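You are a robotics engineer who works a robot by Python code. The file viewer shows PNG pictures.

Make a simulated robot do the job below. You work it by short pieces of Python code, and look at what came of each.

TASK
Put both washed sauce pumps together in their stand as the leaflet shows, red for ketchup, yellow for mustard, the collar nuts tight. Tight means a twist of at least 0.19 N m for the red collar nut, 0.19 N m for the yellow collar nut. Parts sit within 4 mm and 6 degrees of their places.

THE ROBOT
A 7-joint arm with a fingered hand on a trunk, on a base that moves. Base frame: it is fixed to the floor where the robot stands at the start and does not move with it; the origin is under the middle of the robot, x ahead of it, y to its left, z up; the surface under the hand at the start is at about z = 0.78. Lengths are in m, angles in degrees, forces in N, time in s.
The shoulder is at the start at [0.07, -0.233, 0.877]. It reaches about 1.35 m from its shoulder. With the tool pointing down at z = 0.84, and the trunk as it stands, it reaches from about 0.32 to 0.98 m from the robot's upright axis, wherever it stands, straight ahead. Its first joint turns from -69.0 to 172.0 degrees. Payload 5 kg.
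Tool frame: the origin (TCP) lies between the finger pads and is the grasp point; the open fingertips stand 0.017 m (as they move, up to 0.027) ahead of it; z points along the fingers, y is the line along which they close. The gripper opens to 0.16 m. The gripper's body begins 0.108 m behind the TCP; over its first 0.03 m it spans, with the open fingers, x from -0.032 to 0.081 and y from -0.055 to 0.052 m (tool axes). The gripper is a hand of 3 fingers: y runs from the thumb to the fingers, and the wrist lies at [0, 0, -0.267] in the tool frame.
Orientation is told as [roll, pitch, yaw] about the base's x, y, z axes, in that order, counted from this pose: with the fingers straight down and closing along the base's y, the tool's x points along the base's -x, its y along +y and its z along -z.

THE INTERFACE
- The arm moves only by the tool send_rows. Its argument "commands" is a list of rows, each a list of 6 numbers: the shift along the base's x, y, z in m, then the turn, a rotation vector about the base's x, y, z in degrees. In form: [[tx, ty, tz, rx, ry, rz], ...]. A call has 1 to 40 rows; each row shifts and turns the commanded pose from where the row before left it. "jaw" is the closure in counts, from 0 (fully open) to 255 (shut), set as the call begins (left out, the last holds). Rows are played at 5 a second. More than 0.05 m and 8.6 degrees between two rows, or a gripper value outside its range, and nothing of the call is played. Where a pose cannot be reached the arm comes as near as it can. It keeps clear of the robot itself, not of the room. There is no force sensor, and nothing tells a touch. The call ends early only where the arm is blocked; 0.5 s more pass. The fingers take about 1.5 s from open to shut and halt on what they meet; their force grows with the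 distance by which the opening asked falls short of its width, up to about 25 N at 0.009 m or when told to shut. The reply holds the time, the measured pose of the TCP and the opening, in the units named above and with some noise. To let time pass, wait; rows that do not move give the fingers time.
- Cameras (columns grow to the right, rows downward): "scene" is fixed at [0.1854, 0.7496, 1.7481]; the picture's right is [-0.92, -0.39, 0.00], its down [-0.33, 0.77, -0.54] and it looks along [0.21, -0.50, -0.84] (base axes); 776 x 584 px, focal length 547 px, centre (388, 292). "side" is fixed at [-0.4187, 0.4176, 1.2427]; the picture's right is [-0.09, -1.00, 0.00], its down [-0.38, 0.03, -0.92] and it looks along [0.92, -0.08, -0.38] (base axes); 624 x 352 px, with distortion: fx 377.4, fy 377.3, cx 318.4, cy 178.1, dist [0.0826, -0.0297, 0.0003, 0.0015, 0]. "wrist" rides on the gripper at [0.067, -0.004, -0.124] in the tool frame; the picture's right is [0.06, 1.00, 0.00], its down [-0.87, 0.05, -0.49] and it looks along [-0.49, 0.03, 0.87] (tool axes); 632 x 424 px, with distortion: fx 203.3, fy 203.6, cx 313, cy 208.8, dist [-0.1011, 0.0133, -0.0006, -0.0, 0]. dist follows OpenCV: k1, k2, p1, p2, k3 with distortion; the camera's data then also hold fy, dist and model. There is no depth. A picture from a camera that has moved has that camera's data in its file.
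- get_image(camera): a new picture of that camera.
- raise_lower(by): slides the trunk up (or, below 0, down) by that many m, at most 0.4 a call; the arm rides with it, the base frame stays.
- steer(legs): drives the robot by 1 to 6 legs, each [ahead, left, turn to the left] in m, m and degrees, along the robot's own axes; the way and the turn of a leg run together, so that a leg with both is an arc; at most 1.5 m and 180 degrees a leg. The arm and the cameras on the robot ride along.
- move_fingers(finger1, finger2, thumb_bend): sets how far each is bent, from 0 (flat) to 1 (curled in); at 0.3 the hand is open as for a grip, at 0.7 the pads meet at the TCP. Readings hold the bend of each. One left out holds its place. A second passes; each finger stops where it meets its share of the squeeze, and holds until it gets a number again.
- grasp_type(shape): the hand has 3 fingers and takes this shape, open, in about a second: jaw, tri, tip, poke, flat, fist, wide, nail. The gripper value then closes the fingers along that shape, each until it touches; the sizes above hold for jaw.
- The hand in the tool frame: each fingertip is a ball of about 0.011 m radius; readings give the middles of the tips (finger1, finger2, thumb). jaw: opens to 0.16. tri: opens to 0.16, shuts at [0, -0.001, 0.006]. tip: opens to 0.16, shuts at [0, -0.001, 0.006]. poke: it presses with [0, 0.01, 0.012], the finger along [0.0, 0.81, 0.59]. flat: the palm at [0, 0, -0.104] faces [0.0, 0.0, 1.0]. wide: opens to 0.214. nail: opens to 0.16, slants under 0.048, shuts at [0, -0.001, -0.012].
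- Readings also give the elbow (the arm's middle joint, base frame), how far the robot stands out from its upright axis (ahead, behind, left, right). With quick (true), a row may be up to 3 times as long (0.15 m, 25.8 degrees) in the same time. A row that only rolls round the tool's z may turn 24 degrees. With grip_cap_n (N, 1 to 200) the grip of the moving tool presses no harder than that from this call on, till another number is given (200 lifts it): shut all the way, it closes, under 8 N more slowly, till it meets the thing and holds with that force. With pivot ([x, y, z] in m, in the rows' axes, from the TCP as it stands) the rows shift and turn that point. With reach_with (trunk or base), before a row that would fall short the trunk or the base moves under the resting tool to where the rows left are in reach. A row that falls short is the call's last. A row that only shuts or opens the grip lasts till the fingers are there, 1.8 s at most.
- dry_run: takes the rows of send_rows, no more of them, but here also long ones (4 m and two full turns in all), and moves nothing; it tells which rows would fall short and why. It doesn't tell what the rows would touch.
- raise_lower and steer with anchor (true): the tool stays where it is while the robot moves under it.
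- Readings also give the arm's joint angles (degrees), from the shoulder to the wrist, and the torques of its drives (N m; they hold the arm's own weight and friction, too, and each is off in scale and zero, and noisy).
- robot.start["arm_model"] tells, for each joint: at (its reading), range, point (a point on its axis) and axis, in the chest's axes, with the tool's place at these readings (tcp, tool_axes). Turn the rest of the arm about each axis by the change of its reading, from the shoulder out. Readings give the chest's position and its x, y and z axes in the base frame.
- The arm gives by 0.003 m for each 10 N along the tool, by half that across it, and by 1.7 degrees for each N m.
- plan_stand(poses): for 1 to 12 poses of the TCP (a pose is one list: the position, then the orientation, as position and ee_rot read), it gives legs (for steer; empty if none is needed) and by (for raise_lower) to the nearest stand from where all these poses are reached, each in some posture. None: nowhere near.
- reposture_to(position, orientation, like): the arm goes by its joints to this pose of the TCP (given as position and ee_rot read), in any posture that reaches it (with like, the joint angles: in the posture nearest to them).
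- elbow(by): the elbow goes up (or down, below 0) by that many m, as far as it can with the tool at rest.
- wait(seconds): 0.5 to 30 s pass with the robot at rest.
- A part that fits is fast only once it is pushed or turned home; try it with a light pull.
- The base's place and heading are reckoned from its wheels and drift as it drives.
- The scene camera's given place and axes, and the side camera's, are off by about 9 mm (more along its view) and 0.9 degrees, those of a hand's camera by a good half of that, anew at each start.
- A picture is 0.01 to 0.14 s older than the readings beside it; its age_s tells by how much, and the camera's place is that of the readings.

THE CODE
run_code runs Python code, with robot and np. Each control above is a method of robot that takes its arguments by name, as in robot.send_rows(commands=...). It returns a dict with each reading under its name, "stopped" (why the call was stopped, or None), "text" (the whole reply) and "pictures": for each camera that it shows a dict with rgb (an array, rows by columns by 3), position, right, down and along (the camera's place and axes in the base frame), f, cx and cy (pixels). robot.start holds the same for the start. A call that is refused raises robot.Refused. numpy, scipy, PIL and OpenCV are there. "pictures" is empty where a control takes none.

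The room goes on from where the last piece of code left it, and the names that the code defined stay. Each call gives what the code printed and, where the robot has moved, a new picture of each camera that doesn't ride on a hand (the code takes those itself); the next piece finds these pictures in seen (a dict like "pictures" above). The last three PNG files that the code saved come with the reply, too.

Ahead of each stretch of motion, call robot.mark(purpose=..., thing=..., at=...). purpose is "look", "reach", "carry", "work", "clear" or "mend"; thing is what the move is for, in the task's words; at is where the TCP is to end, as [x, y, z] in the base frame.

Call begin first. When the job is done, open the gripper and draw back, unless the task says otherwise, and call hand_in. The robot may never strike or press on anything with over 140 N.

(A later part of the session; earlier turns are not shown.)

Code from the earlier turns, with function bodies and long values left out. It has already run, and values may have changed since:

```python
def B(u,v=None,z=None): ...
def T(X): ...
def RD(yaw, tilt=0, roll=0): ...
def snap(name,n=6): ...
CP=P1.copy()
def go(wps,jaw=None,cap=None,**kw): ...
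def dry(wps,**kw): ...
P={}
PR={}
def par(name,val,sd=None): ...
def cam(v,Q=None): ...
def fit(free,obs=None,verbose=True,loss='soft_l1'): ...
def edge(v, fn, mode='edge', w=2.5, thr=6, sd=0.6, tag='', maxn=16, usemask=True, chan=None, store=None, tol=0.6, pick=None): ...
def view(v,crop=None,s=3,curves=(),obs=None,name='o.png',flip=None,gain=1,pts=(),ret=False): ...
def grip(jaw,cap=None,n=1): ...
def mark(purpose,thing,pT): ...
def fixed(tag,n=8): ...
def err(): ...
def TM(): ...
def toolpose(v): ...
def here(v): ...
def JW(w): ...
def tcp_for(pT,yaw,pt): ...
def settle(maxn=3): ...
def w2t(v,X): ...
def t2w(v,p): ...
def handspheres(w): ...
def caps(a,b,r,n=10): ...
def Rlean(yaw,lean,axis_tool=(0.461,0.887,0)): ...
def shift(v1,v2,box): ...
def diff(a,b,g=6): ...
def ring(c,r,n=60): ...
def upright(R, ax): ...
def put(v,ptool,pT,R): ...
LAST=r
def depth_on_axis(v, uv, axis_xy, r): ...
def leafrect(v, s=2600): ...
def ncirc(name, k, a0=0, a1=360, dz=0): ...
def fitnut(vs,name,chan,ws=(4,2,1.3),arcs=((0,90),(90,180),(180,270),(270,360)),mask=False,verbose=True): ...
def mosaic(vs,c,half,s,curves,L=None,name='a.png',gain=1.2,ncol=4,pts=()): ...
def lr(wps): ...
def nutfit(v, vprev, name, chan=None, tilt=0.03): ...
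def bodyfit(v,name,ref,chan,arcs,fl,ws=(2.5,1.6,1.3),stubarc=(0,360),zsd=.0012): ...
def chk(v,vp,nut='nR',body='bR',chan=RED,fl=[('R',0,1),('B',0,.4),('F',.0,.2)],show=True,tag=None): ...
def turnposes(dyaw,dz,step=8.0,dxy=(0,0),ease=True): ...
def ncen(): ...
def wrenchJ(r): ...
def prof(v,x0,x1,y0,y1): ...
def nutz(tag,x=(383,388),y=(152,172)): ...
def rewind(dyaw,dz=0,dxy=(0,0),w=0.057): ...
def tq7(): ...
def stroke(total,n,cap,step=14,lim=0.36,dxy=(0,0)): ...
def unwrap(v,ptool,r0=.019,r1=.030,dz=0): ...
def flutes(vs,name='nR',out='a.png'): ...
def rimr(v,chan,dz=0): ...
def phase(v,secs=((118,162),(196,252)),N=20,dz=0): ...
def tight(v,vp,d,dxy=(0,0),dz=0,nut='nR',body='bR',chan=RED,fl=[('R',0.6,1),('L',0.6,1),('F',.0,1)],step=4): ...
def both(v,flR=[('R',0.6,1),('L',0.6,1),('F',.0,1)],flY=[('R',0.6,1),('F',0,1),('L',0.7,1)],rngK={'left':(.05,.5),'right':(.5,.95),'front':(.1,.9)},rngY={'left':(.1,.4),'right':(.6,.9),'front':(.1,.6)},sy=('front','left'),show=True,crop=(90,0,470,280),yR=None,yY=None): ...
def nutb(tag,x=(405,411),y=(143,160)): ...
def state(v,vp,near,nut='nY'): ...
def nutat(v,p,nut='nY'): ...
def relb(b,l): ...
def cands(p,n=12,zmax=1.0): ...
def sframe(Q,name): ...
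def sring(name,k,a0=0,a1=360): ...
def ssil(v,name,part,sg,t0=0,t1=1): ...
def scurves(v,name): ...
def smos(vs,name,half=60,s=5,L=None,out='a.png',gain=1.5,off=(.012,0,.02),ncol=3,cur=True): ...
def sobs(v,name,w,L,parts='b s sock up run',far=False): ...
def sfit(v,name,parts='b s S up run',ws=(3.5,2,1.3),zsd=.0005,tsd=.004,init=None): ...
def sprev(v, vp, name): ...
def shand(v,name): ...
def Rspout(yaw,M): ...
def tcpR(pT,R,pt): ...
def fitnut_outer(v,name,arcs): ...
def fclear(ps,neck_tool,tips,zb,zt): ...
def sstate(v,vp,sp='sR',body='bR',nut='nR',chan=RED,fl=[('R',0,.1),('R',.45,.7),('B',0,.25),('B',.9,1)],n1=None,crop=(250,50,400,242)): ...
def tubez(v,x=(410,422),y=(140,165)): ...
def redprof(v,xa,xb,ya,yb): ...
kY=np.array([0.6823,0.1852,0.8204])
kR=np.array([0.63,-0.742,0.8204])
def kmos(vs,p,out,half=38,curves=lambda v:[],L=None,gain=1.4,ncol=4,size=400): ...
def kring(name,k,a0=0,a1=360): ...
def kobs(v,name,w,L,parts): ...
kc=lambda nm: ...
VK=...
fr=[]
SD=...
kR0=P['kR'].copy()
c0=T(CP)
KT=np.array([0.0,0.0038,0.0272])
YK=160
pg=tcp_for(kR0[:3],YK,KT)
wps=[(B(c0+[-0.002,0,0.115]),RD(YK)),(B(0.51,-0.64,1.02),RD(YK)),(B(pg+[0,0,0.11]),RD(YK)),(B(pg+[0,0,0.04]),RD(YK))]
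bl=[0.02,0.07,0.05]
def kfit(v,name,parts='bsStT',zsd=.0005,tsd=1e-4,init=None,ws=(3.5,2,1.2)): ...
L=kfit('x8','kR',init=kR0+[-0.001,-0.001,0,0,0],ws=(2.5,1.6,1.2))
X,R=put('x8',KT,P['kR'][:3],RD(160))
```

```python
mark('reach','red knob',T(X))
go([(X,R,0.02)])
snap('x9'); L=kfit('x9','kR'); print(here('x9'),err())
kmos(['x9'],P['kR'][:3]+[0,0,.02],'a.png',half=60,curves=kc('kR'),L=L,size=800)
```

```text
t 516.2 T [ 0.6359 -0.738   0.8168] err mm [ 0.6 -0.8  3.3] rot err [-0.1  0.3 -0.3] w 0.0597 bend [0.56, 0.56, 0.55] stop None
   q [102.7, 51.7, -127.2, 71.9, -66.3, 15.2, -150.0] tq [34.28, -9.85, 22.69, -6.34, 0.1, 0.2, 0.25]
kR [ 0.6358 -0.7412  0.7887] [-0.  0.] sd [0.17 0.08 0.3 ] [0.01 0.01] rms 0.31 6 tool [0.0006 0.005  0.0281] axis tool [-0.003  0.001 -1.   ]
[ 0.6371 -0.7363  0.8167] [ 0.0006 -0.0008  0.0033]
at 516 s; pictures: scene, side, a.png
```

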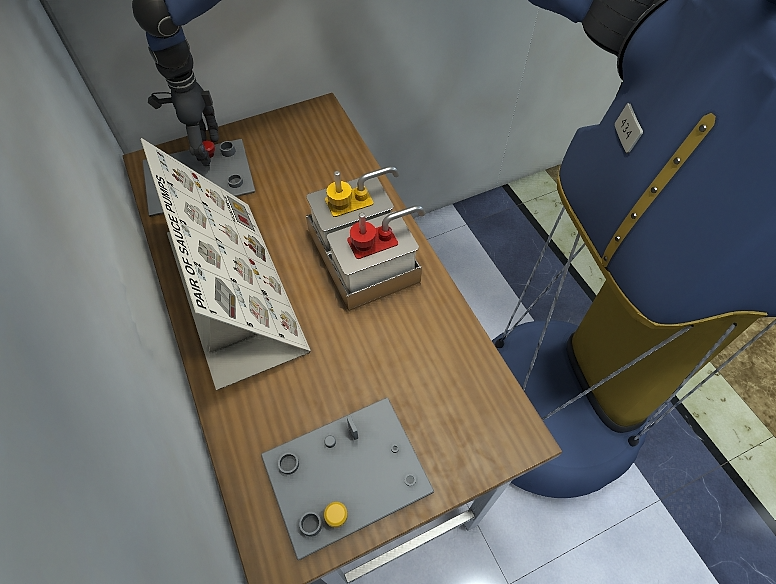

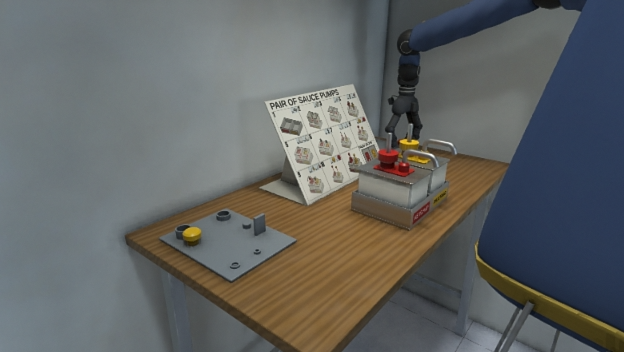

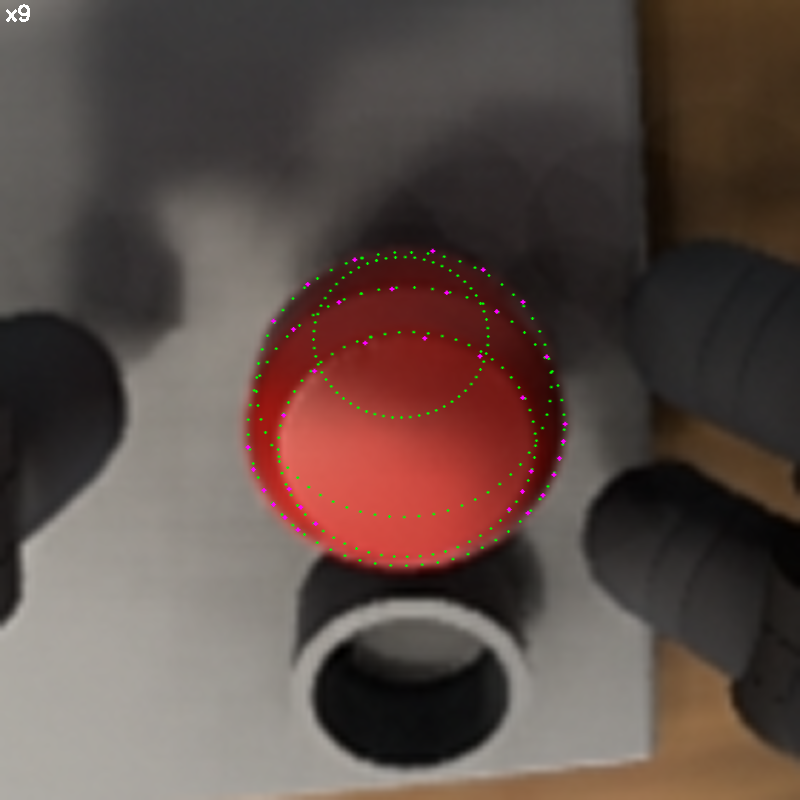

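```python
grip(255,200); settle()
snap('y0'); L=kfit('y0','kR',tsd=.03,zsd=.001); print(here('y0'),err())
kmos(['y0'],P['kR'][:3]+[0,0,.02],'a.png',half=60,curves=kc('kR'),L=L,size=800)
```

```text
t 518.2 T [ 0.6368 -0.7366  0.8171] err mm [1.5 0.6 3.6] rot err [-0.1  0.2 -0.3] w 0.0299 bend [0.63, 0.64, 0.62] stop None
   q [102.7, 51.8, -127.2, 71.9, -66.2, 15.2, -150.1] tq [34.04, -9.98, 22.64, -6.13, 0.03, 0.27, 0.25]
   tips [[0.0147, 0.0236, 0.0059], [-0.015, 0.0216, 0.0063], [-0.0006, -0.0258, 0.0039]]
   settle 0.0294 [[0.0147, 0.0236, 0.0059], [-0.015, 0.0216, 0.0063], [-0.0006, -0.0258, 0.0039]] [1.5 0.6 3.7]
kR [ 0.6363 -0.7406  0.7891] [-1.89  0.78] sd [0.45 0.34 0.41] [0.71 0.72] rms 0.26 6 tool [0.0025 0.0028 0.0264] axis tool [-0.038 -0.001 -1.   ]
[ 0.635  -0.7371  0.8155] [0.0015 0.0006 0.0037]
at 519 s; pictures: scene, side, a.png
```

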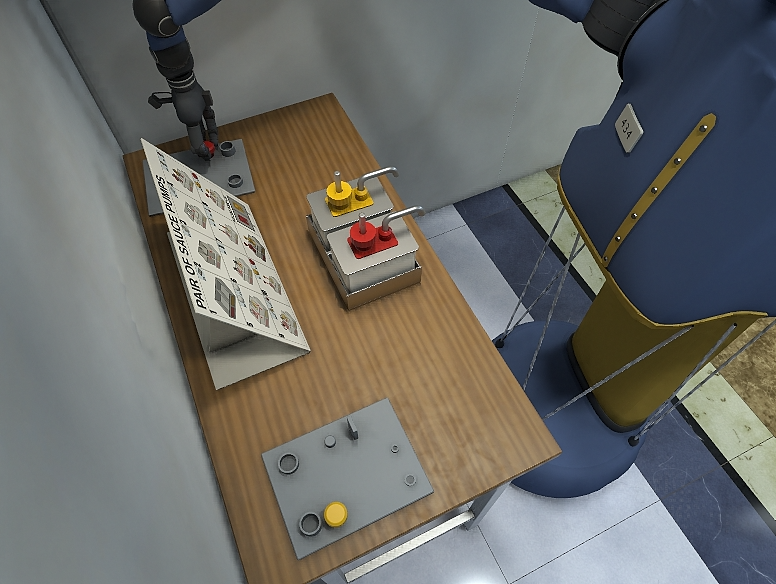

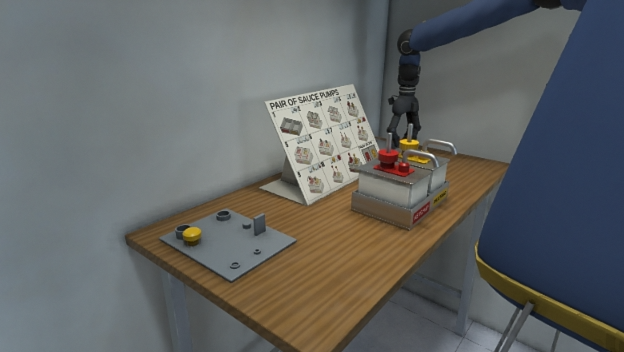

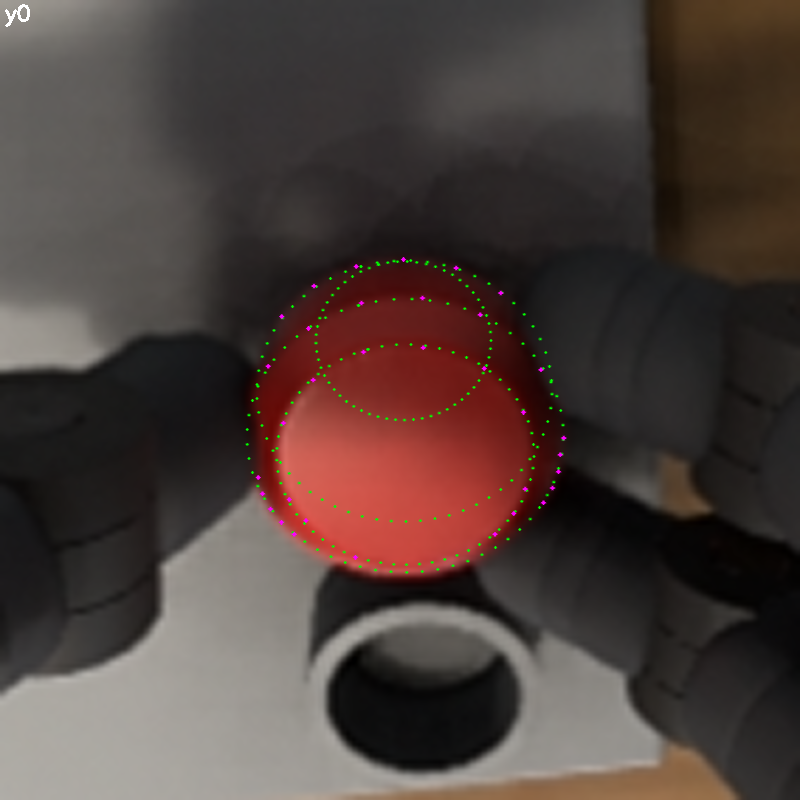

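```python
mark('carry','red knob',(0.438,-0.238,1.055))
kt=w2t('y0',P['kR'][:3]); 
go([(CP+[0,0,0.03],None,0.015)])
snap('y1'); q=P['kR'].copy(); q[:3]=t2w('y1',kt); L=kfit('y1','kR',tsd=.03,zsd=.001,init=q); print(here('y1'),err(),LAST['fingertips'])
kmos(['y0','y1'],P['kR'][:3]+[0,0,.01],'a.png',half=60,curves=kc('kR'),L=L,size=600)
```

```text
t 519.7 T [ 0.6359 -0.7382  0.8451] err mm [ 0.7 -1.   1.6] rot err [-0.1  0.2 -0.3] w 0.0294 bend [0.63, 0.64, 0.62] stop None
   q [104.9, 52.3, -126.9, 72.7, -68.4, 15.4, -150.4] tq [33.26, -13.7, 23.36, -6.93, -0.06, 0.35, 0.19]
kR [ 0.6358 -0.7408  0.8183] [-1.8   0.42] sd [0.41 0.33 0.4 ] [0.65 0.7 ] rms 0.24 6 tool [0.0019 0.0027 0.027 ] axis tool [-0.033  0.005 -1.   ]
[ 0.635  -0.7376  0.8453] [ 0.0007 -0.001   0.0016] [[0.0147, 0.0236, 0.0059], [-0.015, 0.0216, 0.0063], [-0.0006, -0.0258, 0.0039]]
at 520 s; pictures: scene, side, a.png
```

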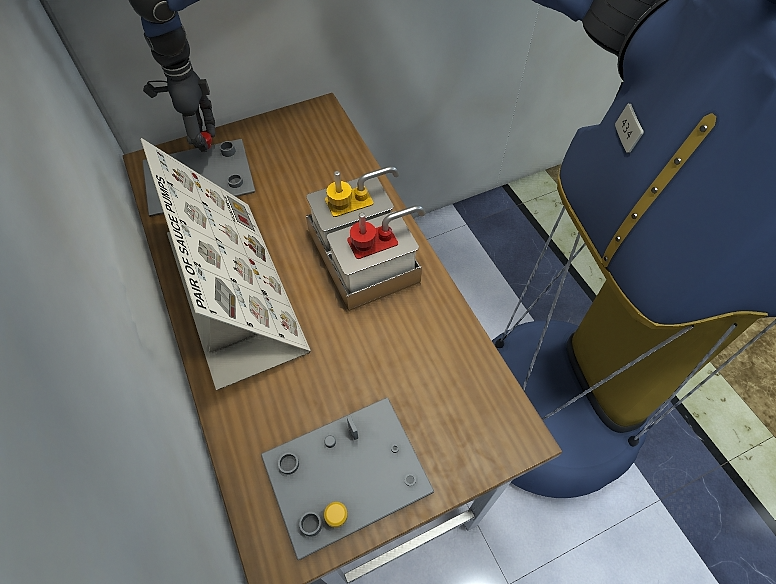

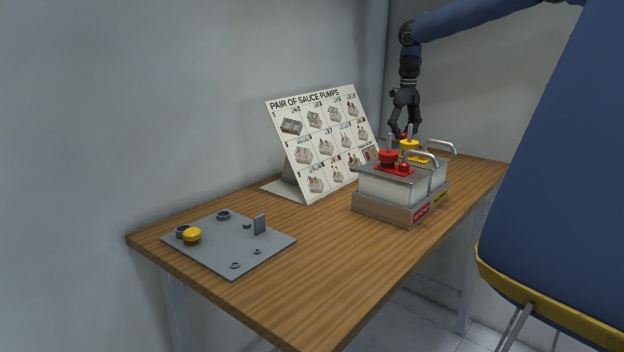

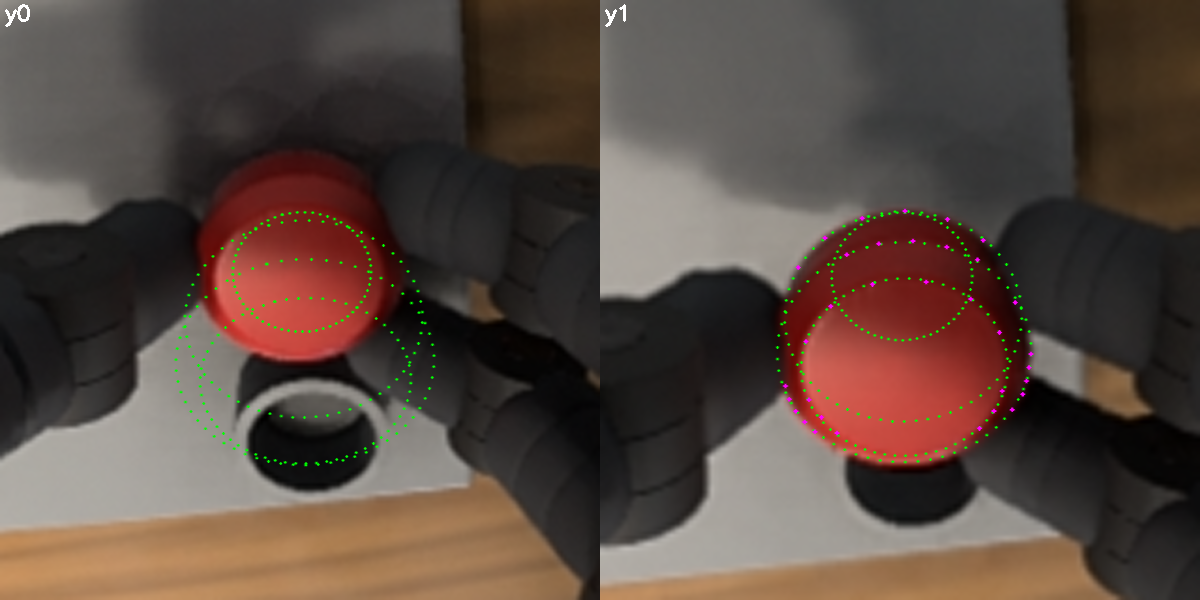

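```python
ktR=w2t('y1',P['kR'][:3]); qk=P['kR'].copy()
# model bias of the tilt: the same fit while the knob stood free on the mat
q=np.r_[0.6358,-0.7412,0.7887,0,0]; kfit('x9','kR',tsd=.03,zsd=.001,init=q); P['kR']=qk
print(P['nR'])
Xh=tcpR(np.array([0.438,-0.234,1.0265]),RD(160),ktR); print(Xh)
wps=[(B((0.60,-0.72,0.95)),None),(B((0.51,-0.62,1.05)),None),(B((0.47,-0.36,1.07)),None),(B(Xh) if abs(Xh[0]-0.438)<.02 else Xh,RD(160))]
dry(wps,blend=0.08)
```

```text
kR [ 0.6368 -0.7415  0.789 ] [-1.66  0.55] sd [0.42 0.32 0.37] [0.67 0.71] rms 0.21 6 tool [0.0016 0.005  0.0277] axis tool [-0.034  0.002 -1.   ]
[ 0.4388 -0.2341  0.9449  0.0249  0.0069 -0.      0.    ]
[ 0.4371 -0.2308  1.0535]
18 rows: every row is in reach
fingertips at the last pose, as now bent (base frame): [[0.489, 0.151, 1.051], [0.462, 0.139, 1.051], [0.453, 0.189, 1.053]]
at 520 s; pictures: scene, side
```

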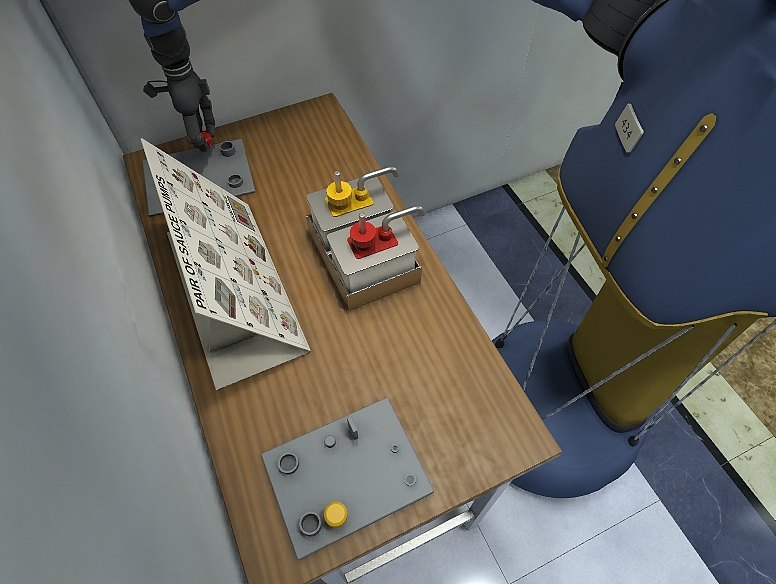

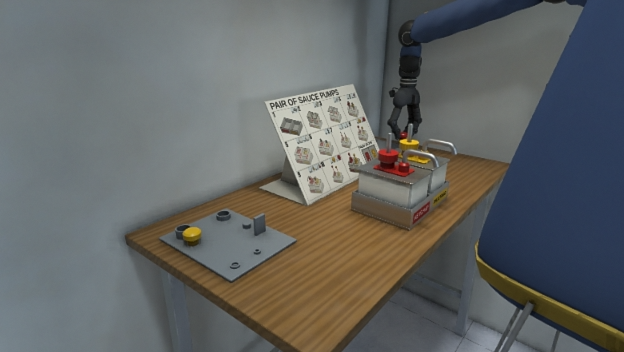

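```python
ktR=np.array([0.0009,0.0027,0.0274])
Xh=tcpR(np.array([0.438,-0.234,1.0255]),RD(160),ktR)
wps[-1]=(B(Xh),RD(160)); mark('carry','red knob',Xh)
go(wps,blend=0.08)
snap('y2'); fixed('y2')
q=np.r_[t2w('y2',ktR),0,0]; L=kfit('y2','kR',tsd=1e-4,zsd=.001,init=q); print(here('y2'),err(),LAST['fingertips'])
view('y2',(190,90,440,300),4,[],name='a.png',gain=1.3)
```

```text
t 523.8 T [ 0.4396 -0.231   1.0551] err mm [1.6 0.2 2.2] rot err [-0.1  0.1 -0.1] w 0.0293 bend [0.63, 0.65, 0.62] stop None
   q [127.8, 38.7, -116.7, 133.8, -69.1, 19.7, -79.1] tq [26.46, -11.62, 21.23, -7.41, 0.09, 0.34, 0.19]
kR [ 0.4384 -0.2347  1.0274] [ 0. -0.] sd [0.2  0.09 0.39] [0.01 0.01] rms 0.33 6 tool [0.0014 0.0026 0.027 ] axis tool [-0.004  0.003 -1.   ]
[ 0.4381 -0.2317  1.0544] [0.0016 0.0002 0.0022] [[0.0147, 0.0236, 0.0059], [-0.015, 0.0216, 0.0063], [-0.0006, -0.0258, 0.0039]]
at 524 s; pictures: scene, side, a.png
```

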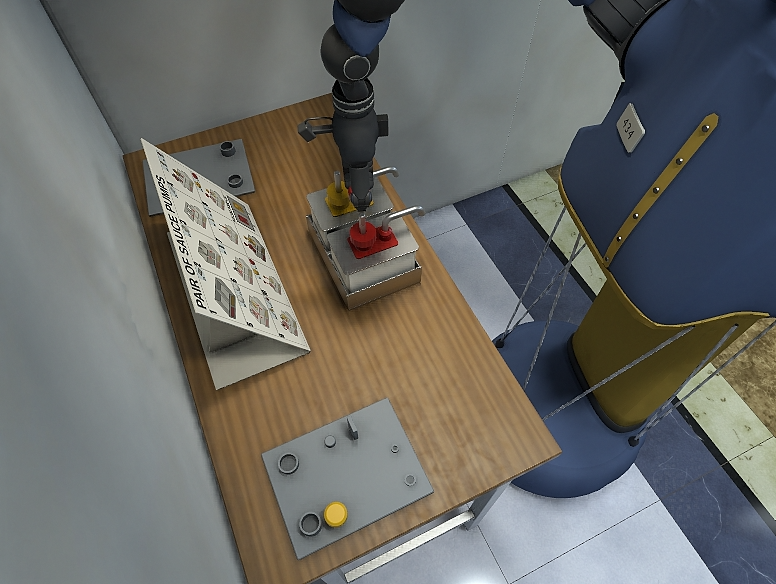

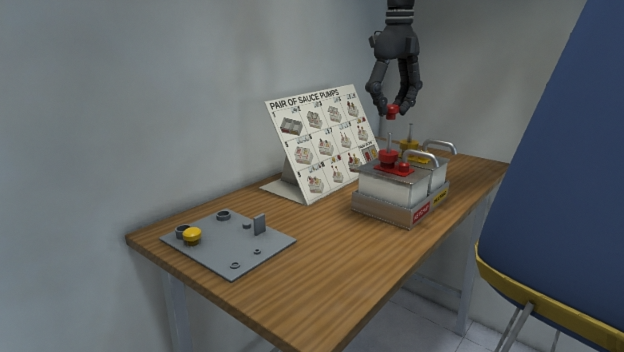

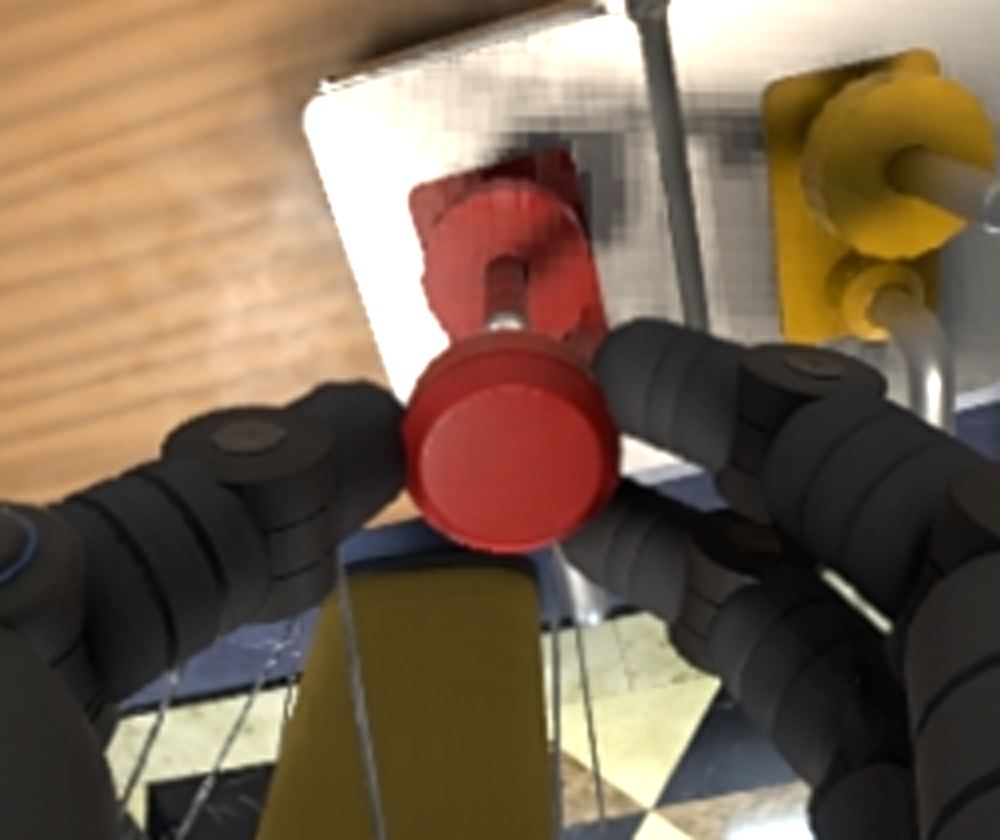

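```python
c=P['nR'][:3]
cur=[ring(c,0.006),ring(np.r_[c[:2],0.9915],0.006),ring(np.r_[c[:2],0.9925],0.005),ring(c,0.0249)]
view('y2',(280,125,355,200),12,cur,name='a.png',gain=1.3)
view('y2',(280,125,355,200),12,[],name='b.png',gain=1.3)
kmos(['Sy2','Dy2'],np.array([0.438,-0.234,1.0]),'c.png',half=70,curves=lambda v:[],size=700)
```

```text
at 524 s; pictures: a.png, b.png, c.png
```

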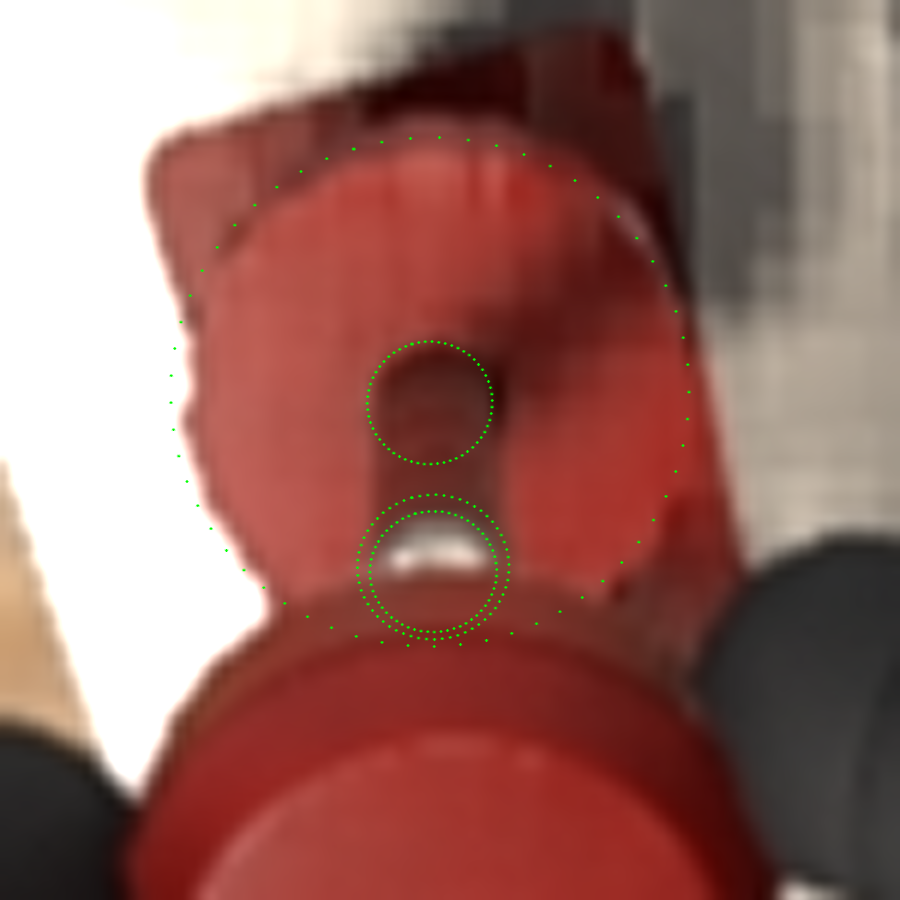

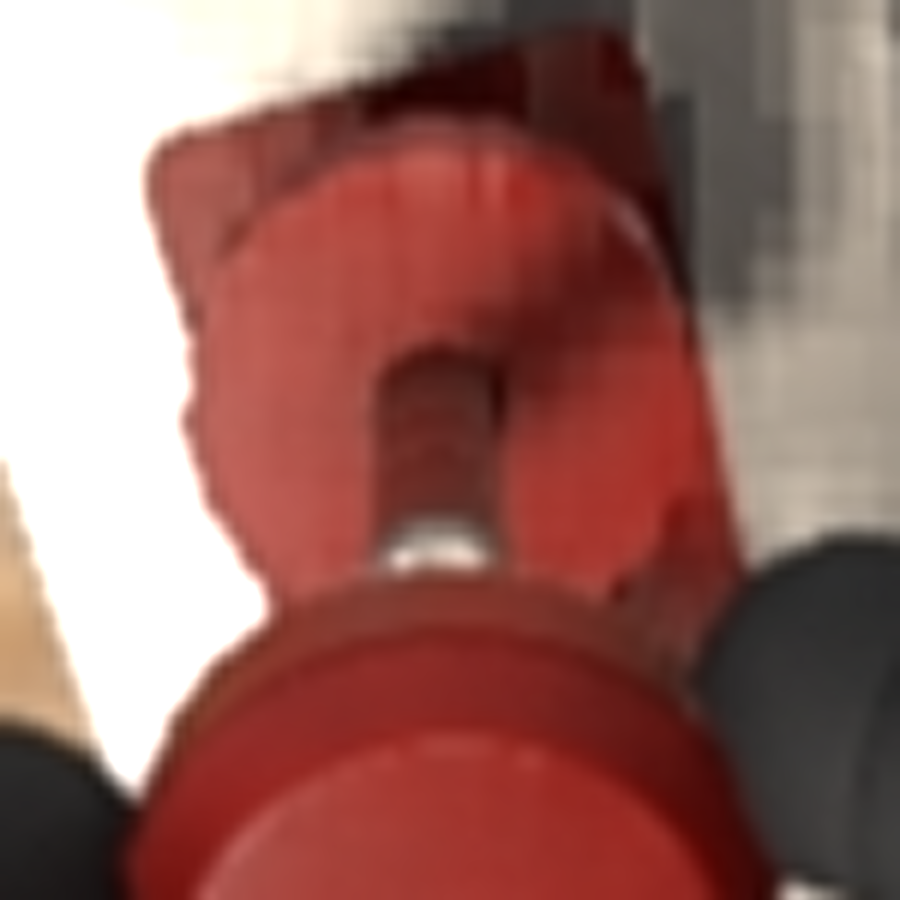

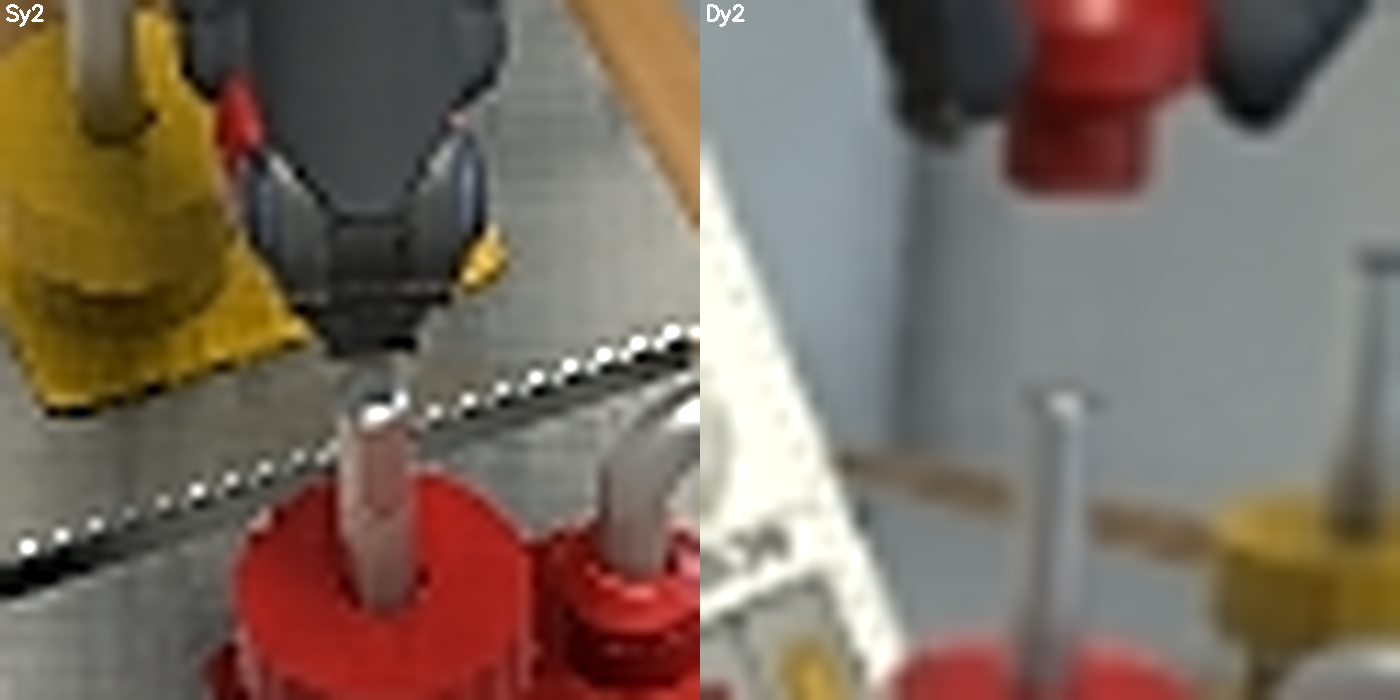

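```python
def rodsil(name,v,sg,h0,h1,r=0.006):
    # P[name]=[u,v,z top,tilt_u,tilt_v]; silhouette line from h0 to h1 (below the top, negative)
    C=T(cam(v)['position'])
    def f(Q,t):
        q=Q[name]; ax=np.array([q[3],q[4],1.]); ax/=np.linalg.norm(ax); h=h0+(h1-h0)*t
        p=q[:3]+h[:,None]*ax; n=np.cross(ax,q[:3]-C); n/=np.linalg.norm(n)
        return p+sg*r*n
    return f
def rodring(name,h,r,a0=0,a1=360):
    def f(Q,t):
        q=Q[name]; a=np.radians(a0+(a1-a0)*t)
        return q[:3]+np.c_[r*np.cos(a)+h*q[3],r*np.sin(a)+h*q[4],h+0*a]
    return f
def rodfit(v,name,init,hn=-0.0476,top=True,h0=-0.004,tsd=.02,ws=(2,1.3,1.)):
    par(name,init,[.003,.003,.0004,tsd,tsd])
    c=T(cam(v)['position'])-P[name][:3]; a=np.degrees(np.arctan2(c[1],c[0]))
    for w in ws:
        L=[]; k=dict(w=w,store=L,usemask=False,sd=.3,thr=1.5,maxn=6)
        for sg in (1,-1): edge(v,rodsil(name,v,sg,h0,hn+.003),**k)
        edge(v,rodring(name,hn,0.006,a-55,a+55),**k)
        if top: edge(v,rodring(name,0,0.005,a-55,a+55),**k)
        SD,pr=fit([name],L,loss='cauchy',verbose=False)
    print(name,P[name][:3].round(4),np.degrees(P[name][3:]).round(2),'sd',(SD[name][:3]*1e3).round(2),np.degrees(SD[name][3:]).round(2),'rms',np.sqrt(np.mean(np.concatenate(pr)**2)).round(2),len(L),'tool',w2t(v,P[name][:3]).round(4)); return L
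rc=lambda nm,v:[rodsil(nm,v,1,-.001,-.0476),rodsil(nm,v,-1,-.001,-.0476),rodring(nm,0,.005),rodring(nm,-.0476,.006)]
L=rodfit('y2','rR',[0.4384,-0.2344,0.9925,0,0],h0=-0.003)
view('y2',(290,140,345,185),16,rc('rR','y2'),obs=L,name='a.png',gain=1.3)
kmos(['Sy2','Dy2'],np.array([0.438,-0.234,1.0]),'c.png',half=70,curves=lambda v:rc('rR',v)+kc('kR')(v),size=800)
```

```text
rR [ 0.4368 -0.2341  0.9925] [-1.75  1.  ] sd [0.24 0.22 0.4 ] [0.36 0.46] rms 0.2 4 tool [-0.0002  0.0024  0.0619]
at 524 s; pictures: a.png, c.png
```

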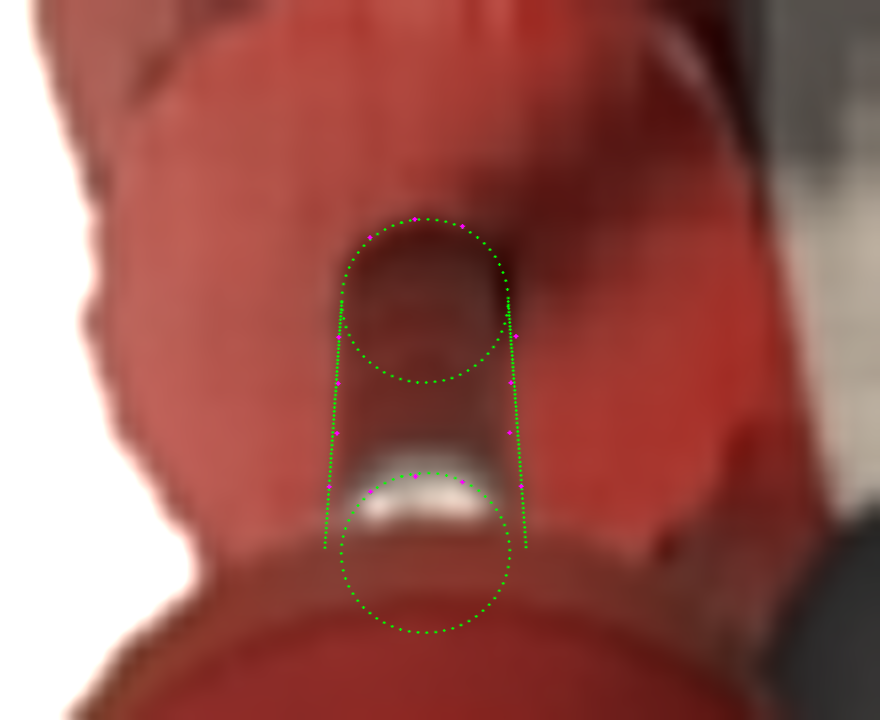

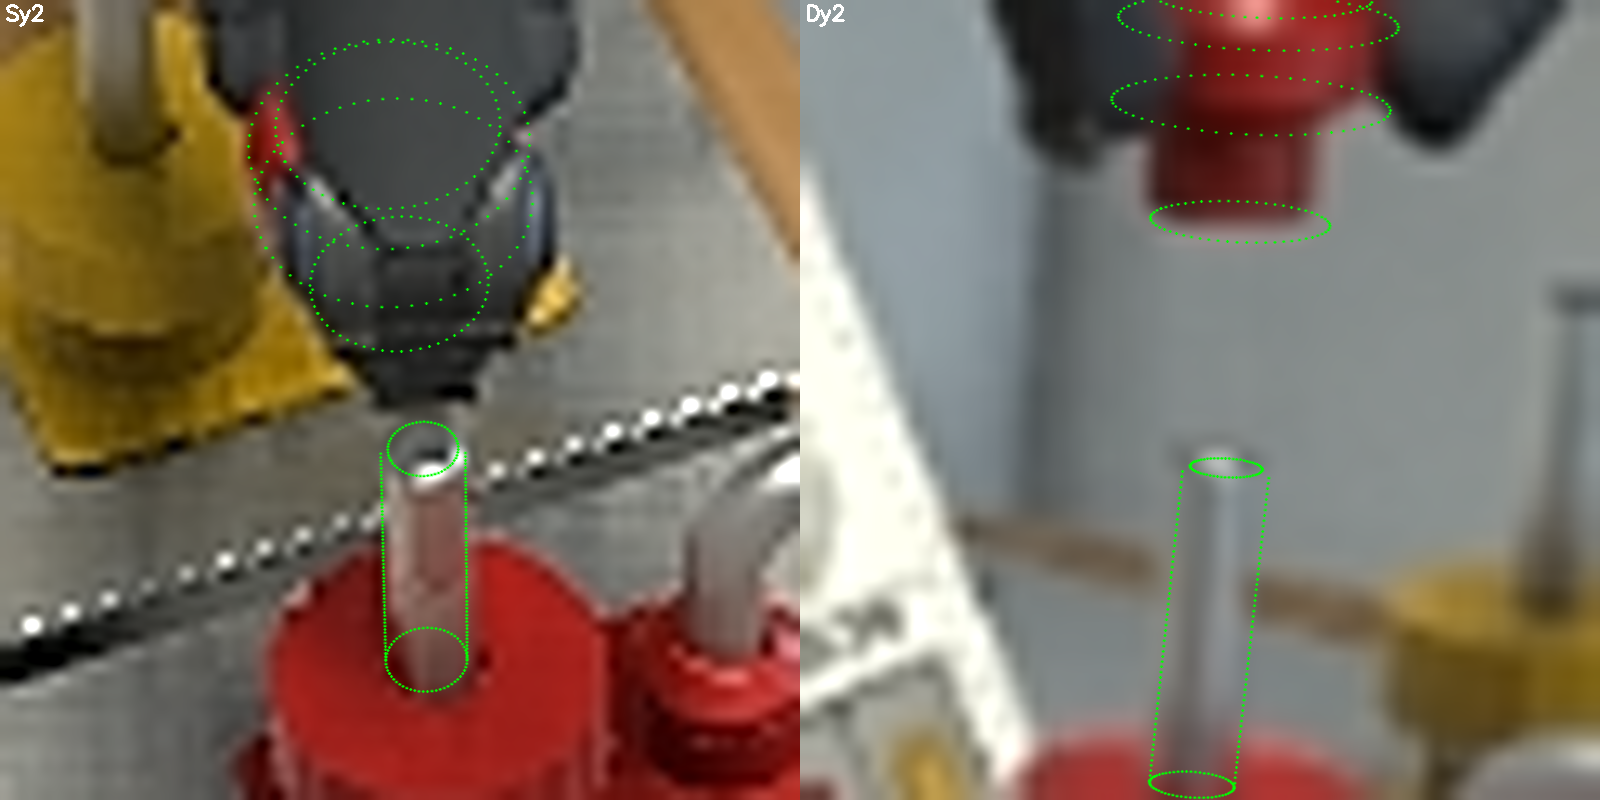

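```python
ktR=np.array([0.0012,0.0026,0.0272])
tg=np.array([0.4371,-0.2342,0.9960])
X,R=put('y2',ktR,tg,RD(160)); mark('carry','red knob',T(X))
go([(X,R,0.012)])
snap('y3'); fixed('y3',16)
q=np.r_[t2w('y3',ktR),0,0]; L=kfit('y3','kR',tsd=1e-4,zsd=.001,init=q); print(here('y3'),err(),LAST['fingertips'])
view('y3',(270,130,365,240),9,rc('rR','y3')+kc('kR')('y3'),name='a.png',gain=1.3)
kmos(['Sy3','Dy3'],np.array([0.438,-0.234,0.99]),'c.png',half=50,curves=lambda v:[],size=800)
```

```text
t 524.8 T [ 0.4383 -0.2304  1.0243] err mm [1.5 0.3 2.6] rot err [ 0.2  0.1 -0.2] w 0.0293 bend [0.63, 0.65, 0.62] stop None
   q [124.9, 38.8, -117.5, 134.6, -68.2, 15.6, -78.6] tq [27.03, -10.5, 21.14, -5.83, 0.02, 0.26, 0.23]
kR [ 0.4373 -0.2335  0.9985] [-0. -0.] sd [0.2  0.09 0.39] [0.01 0.01] rms 0.33 6 tool [0.0014 0.0028 0.0269] axis tool [ 0.001 -0.007 -1.   ]
[ 0.4368 -0.2305  1.0254] [0.0015 0.0003 0.0026] [[0.0147, 0.0236, 0.0059], [-0.015, 0.0216, 0.0063], [-0.0006, -0.0258, 0.0039]]
at 525 s; pictures: scene, side, a.png, c.png
```

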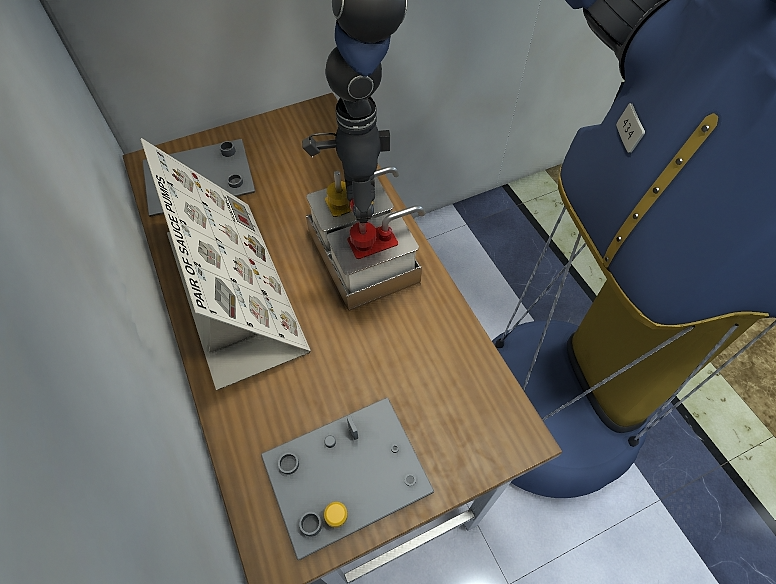

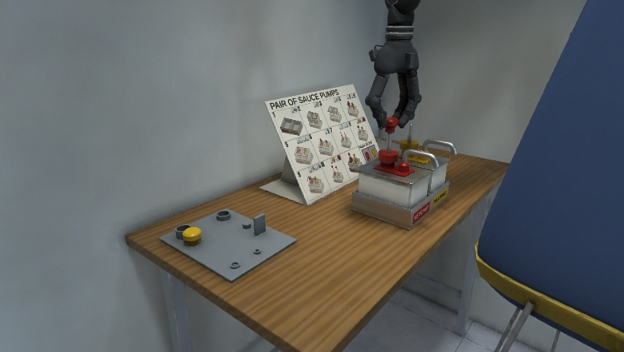

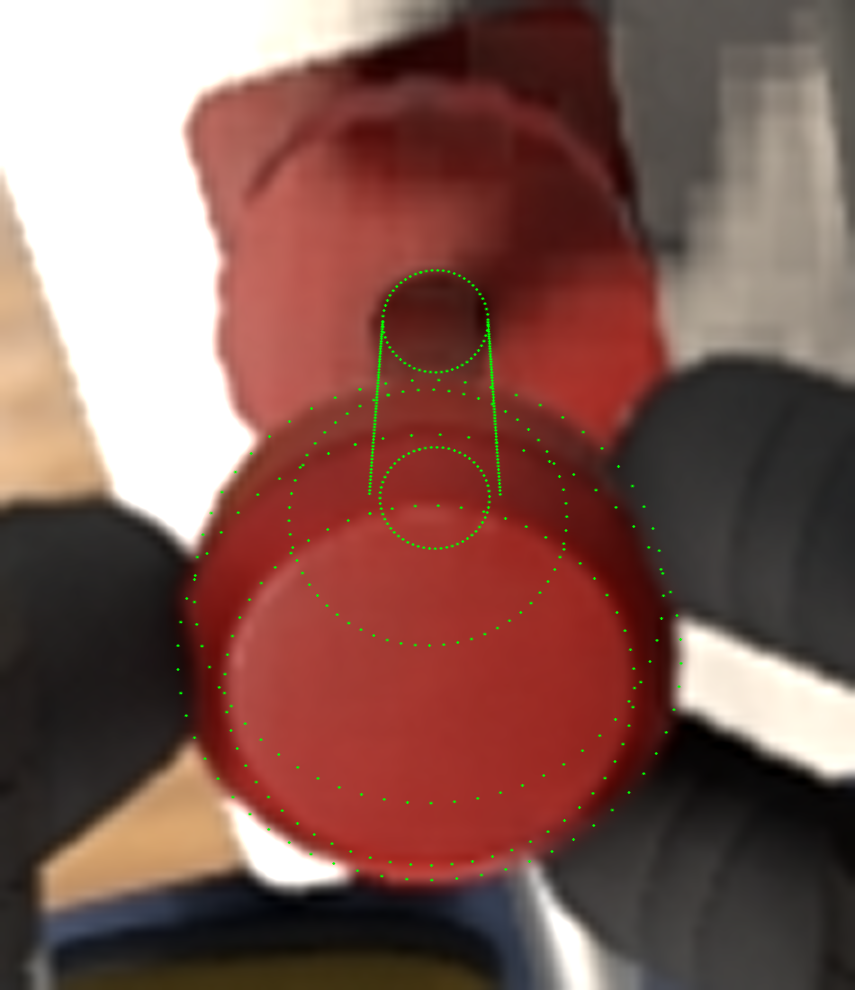

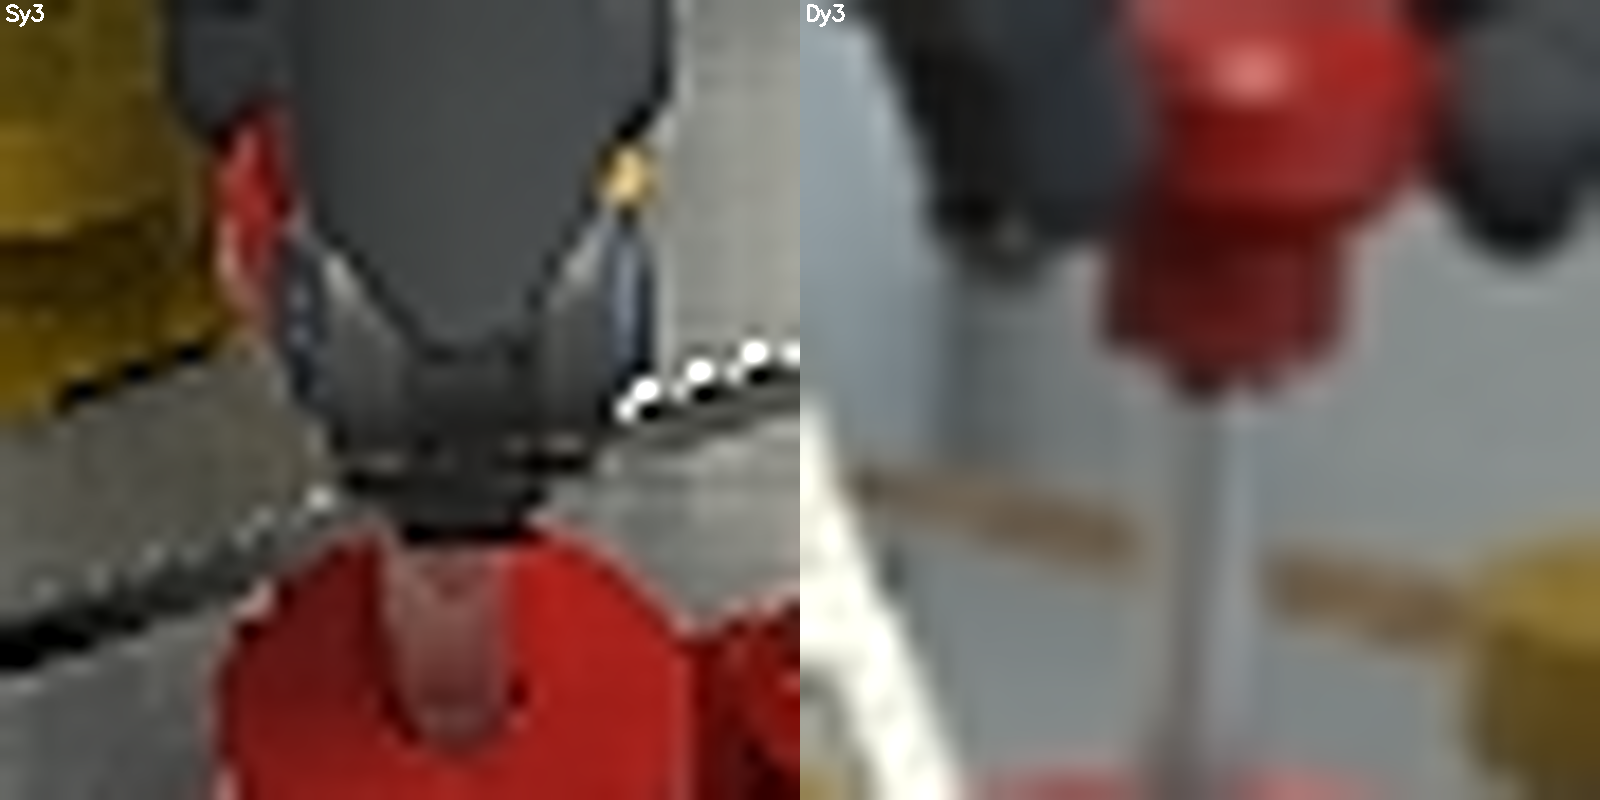

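```python
mark('work','red knob',T(CP)-[0,0,0.04])
def kstate(v,name,kt,rod=None):
    snap(v); fixed(v,10); q=np.r_[t2w(v,kt),0,0]; L=kfit(v,name,tsd=1e-4,zsd=.001,init=q); print(here(v).round(4),(err()*1e3).round(1),LAST['fingertips'],LAST['joint torques'])
    kmos([v],P[name][:3]+[0,0,.0],'a.png',half=55,curves=kc(name),size=700)
    kmos(['S'+v,'D'+v],np.r_[P[name][:2],0.975],'c.png',half=75,curves=lambda v:[],size=600)
go([(CP+B((0.0,-0.0003,-0.019)),None,0.005)])
kstate('y4','kR',ktR)
```

```text
t 526.0 T [ 0.4364 -0.2312  1.009 ] err mm [-0.5 -0.2  6.3] rot err [ 0.1  0.  -0.2] w 0.0293 bend [0.63, 0.65, 0.62] stop None
   q [123.7, 38.6, -118.7, 134.7, -67.4, 13.5, -78.6] tq [24.57, -11.22, 18.07, -5.22, 0.16, 0.31, 0.19]
kR [ 0.4372 -0.2338  0.9816] [-0.  0.] sd [0.19 0.08 0.38] [0.01 0.01] rms 0.27 6 tool [0.0013 0.0027 0.0268] axis tool [ 0.001 -0.005 -1.   ]
[ 0.4368 -0.2309  1.0084] [-0.5 -0.2  6.3] [[0.0147, 0.0236, 0.0059], [-0.015, 0.0216, 0.0063], [-0.0006, -0.0258, 0.0039]] [24.57, -11.22, 18.07, -5.22, 0.16, 0.31, 0.19]
at 526 s; pictures: scene, side, a.png, c.png
```

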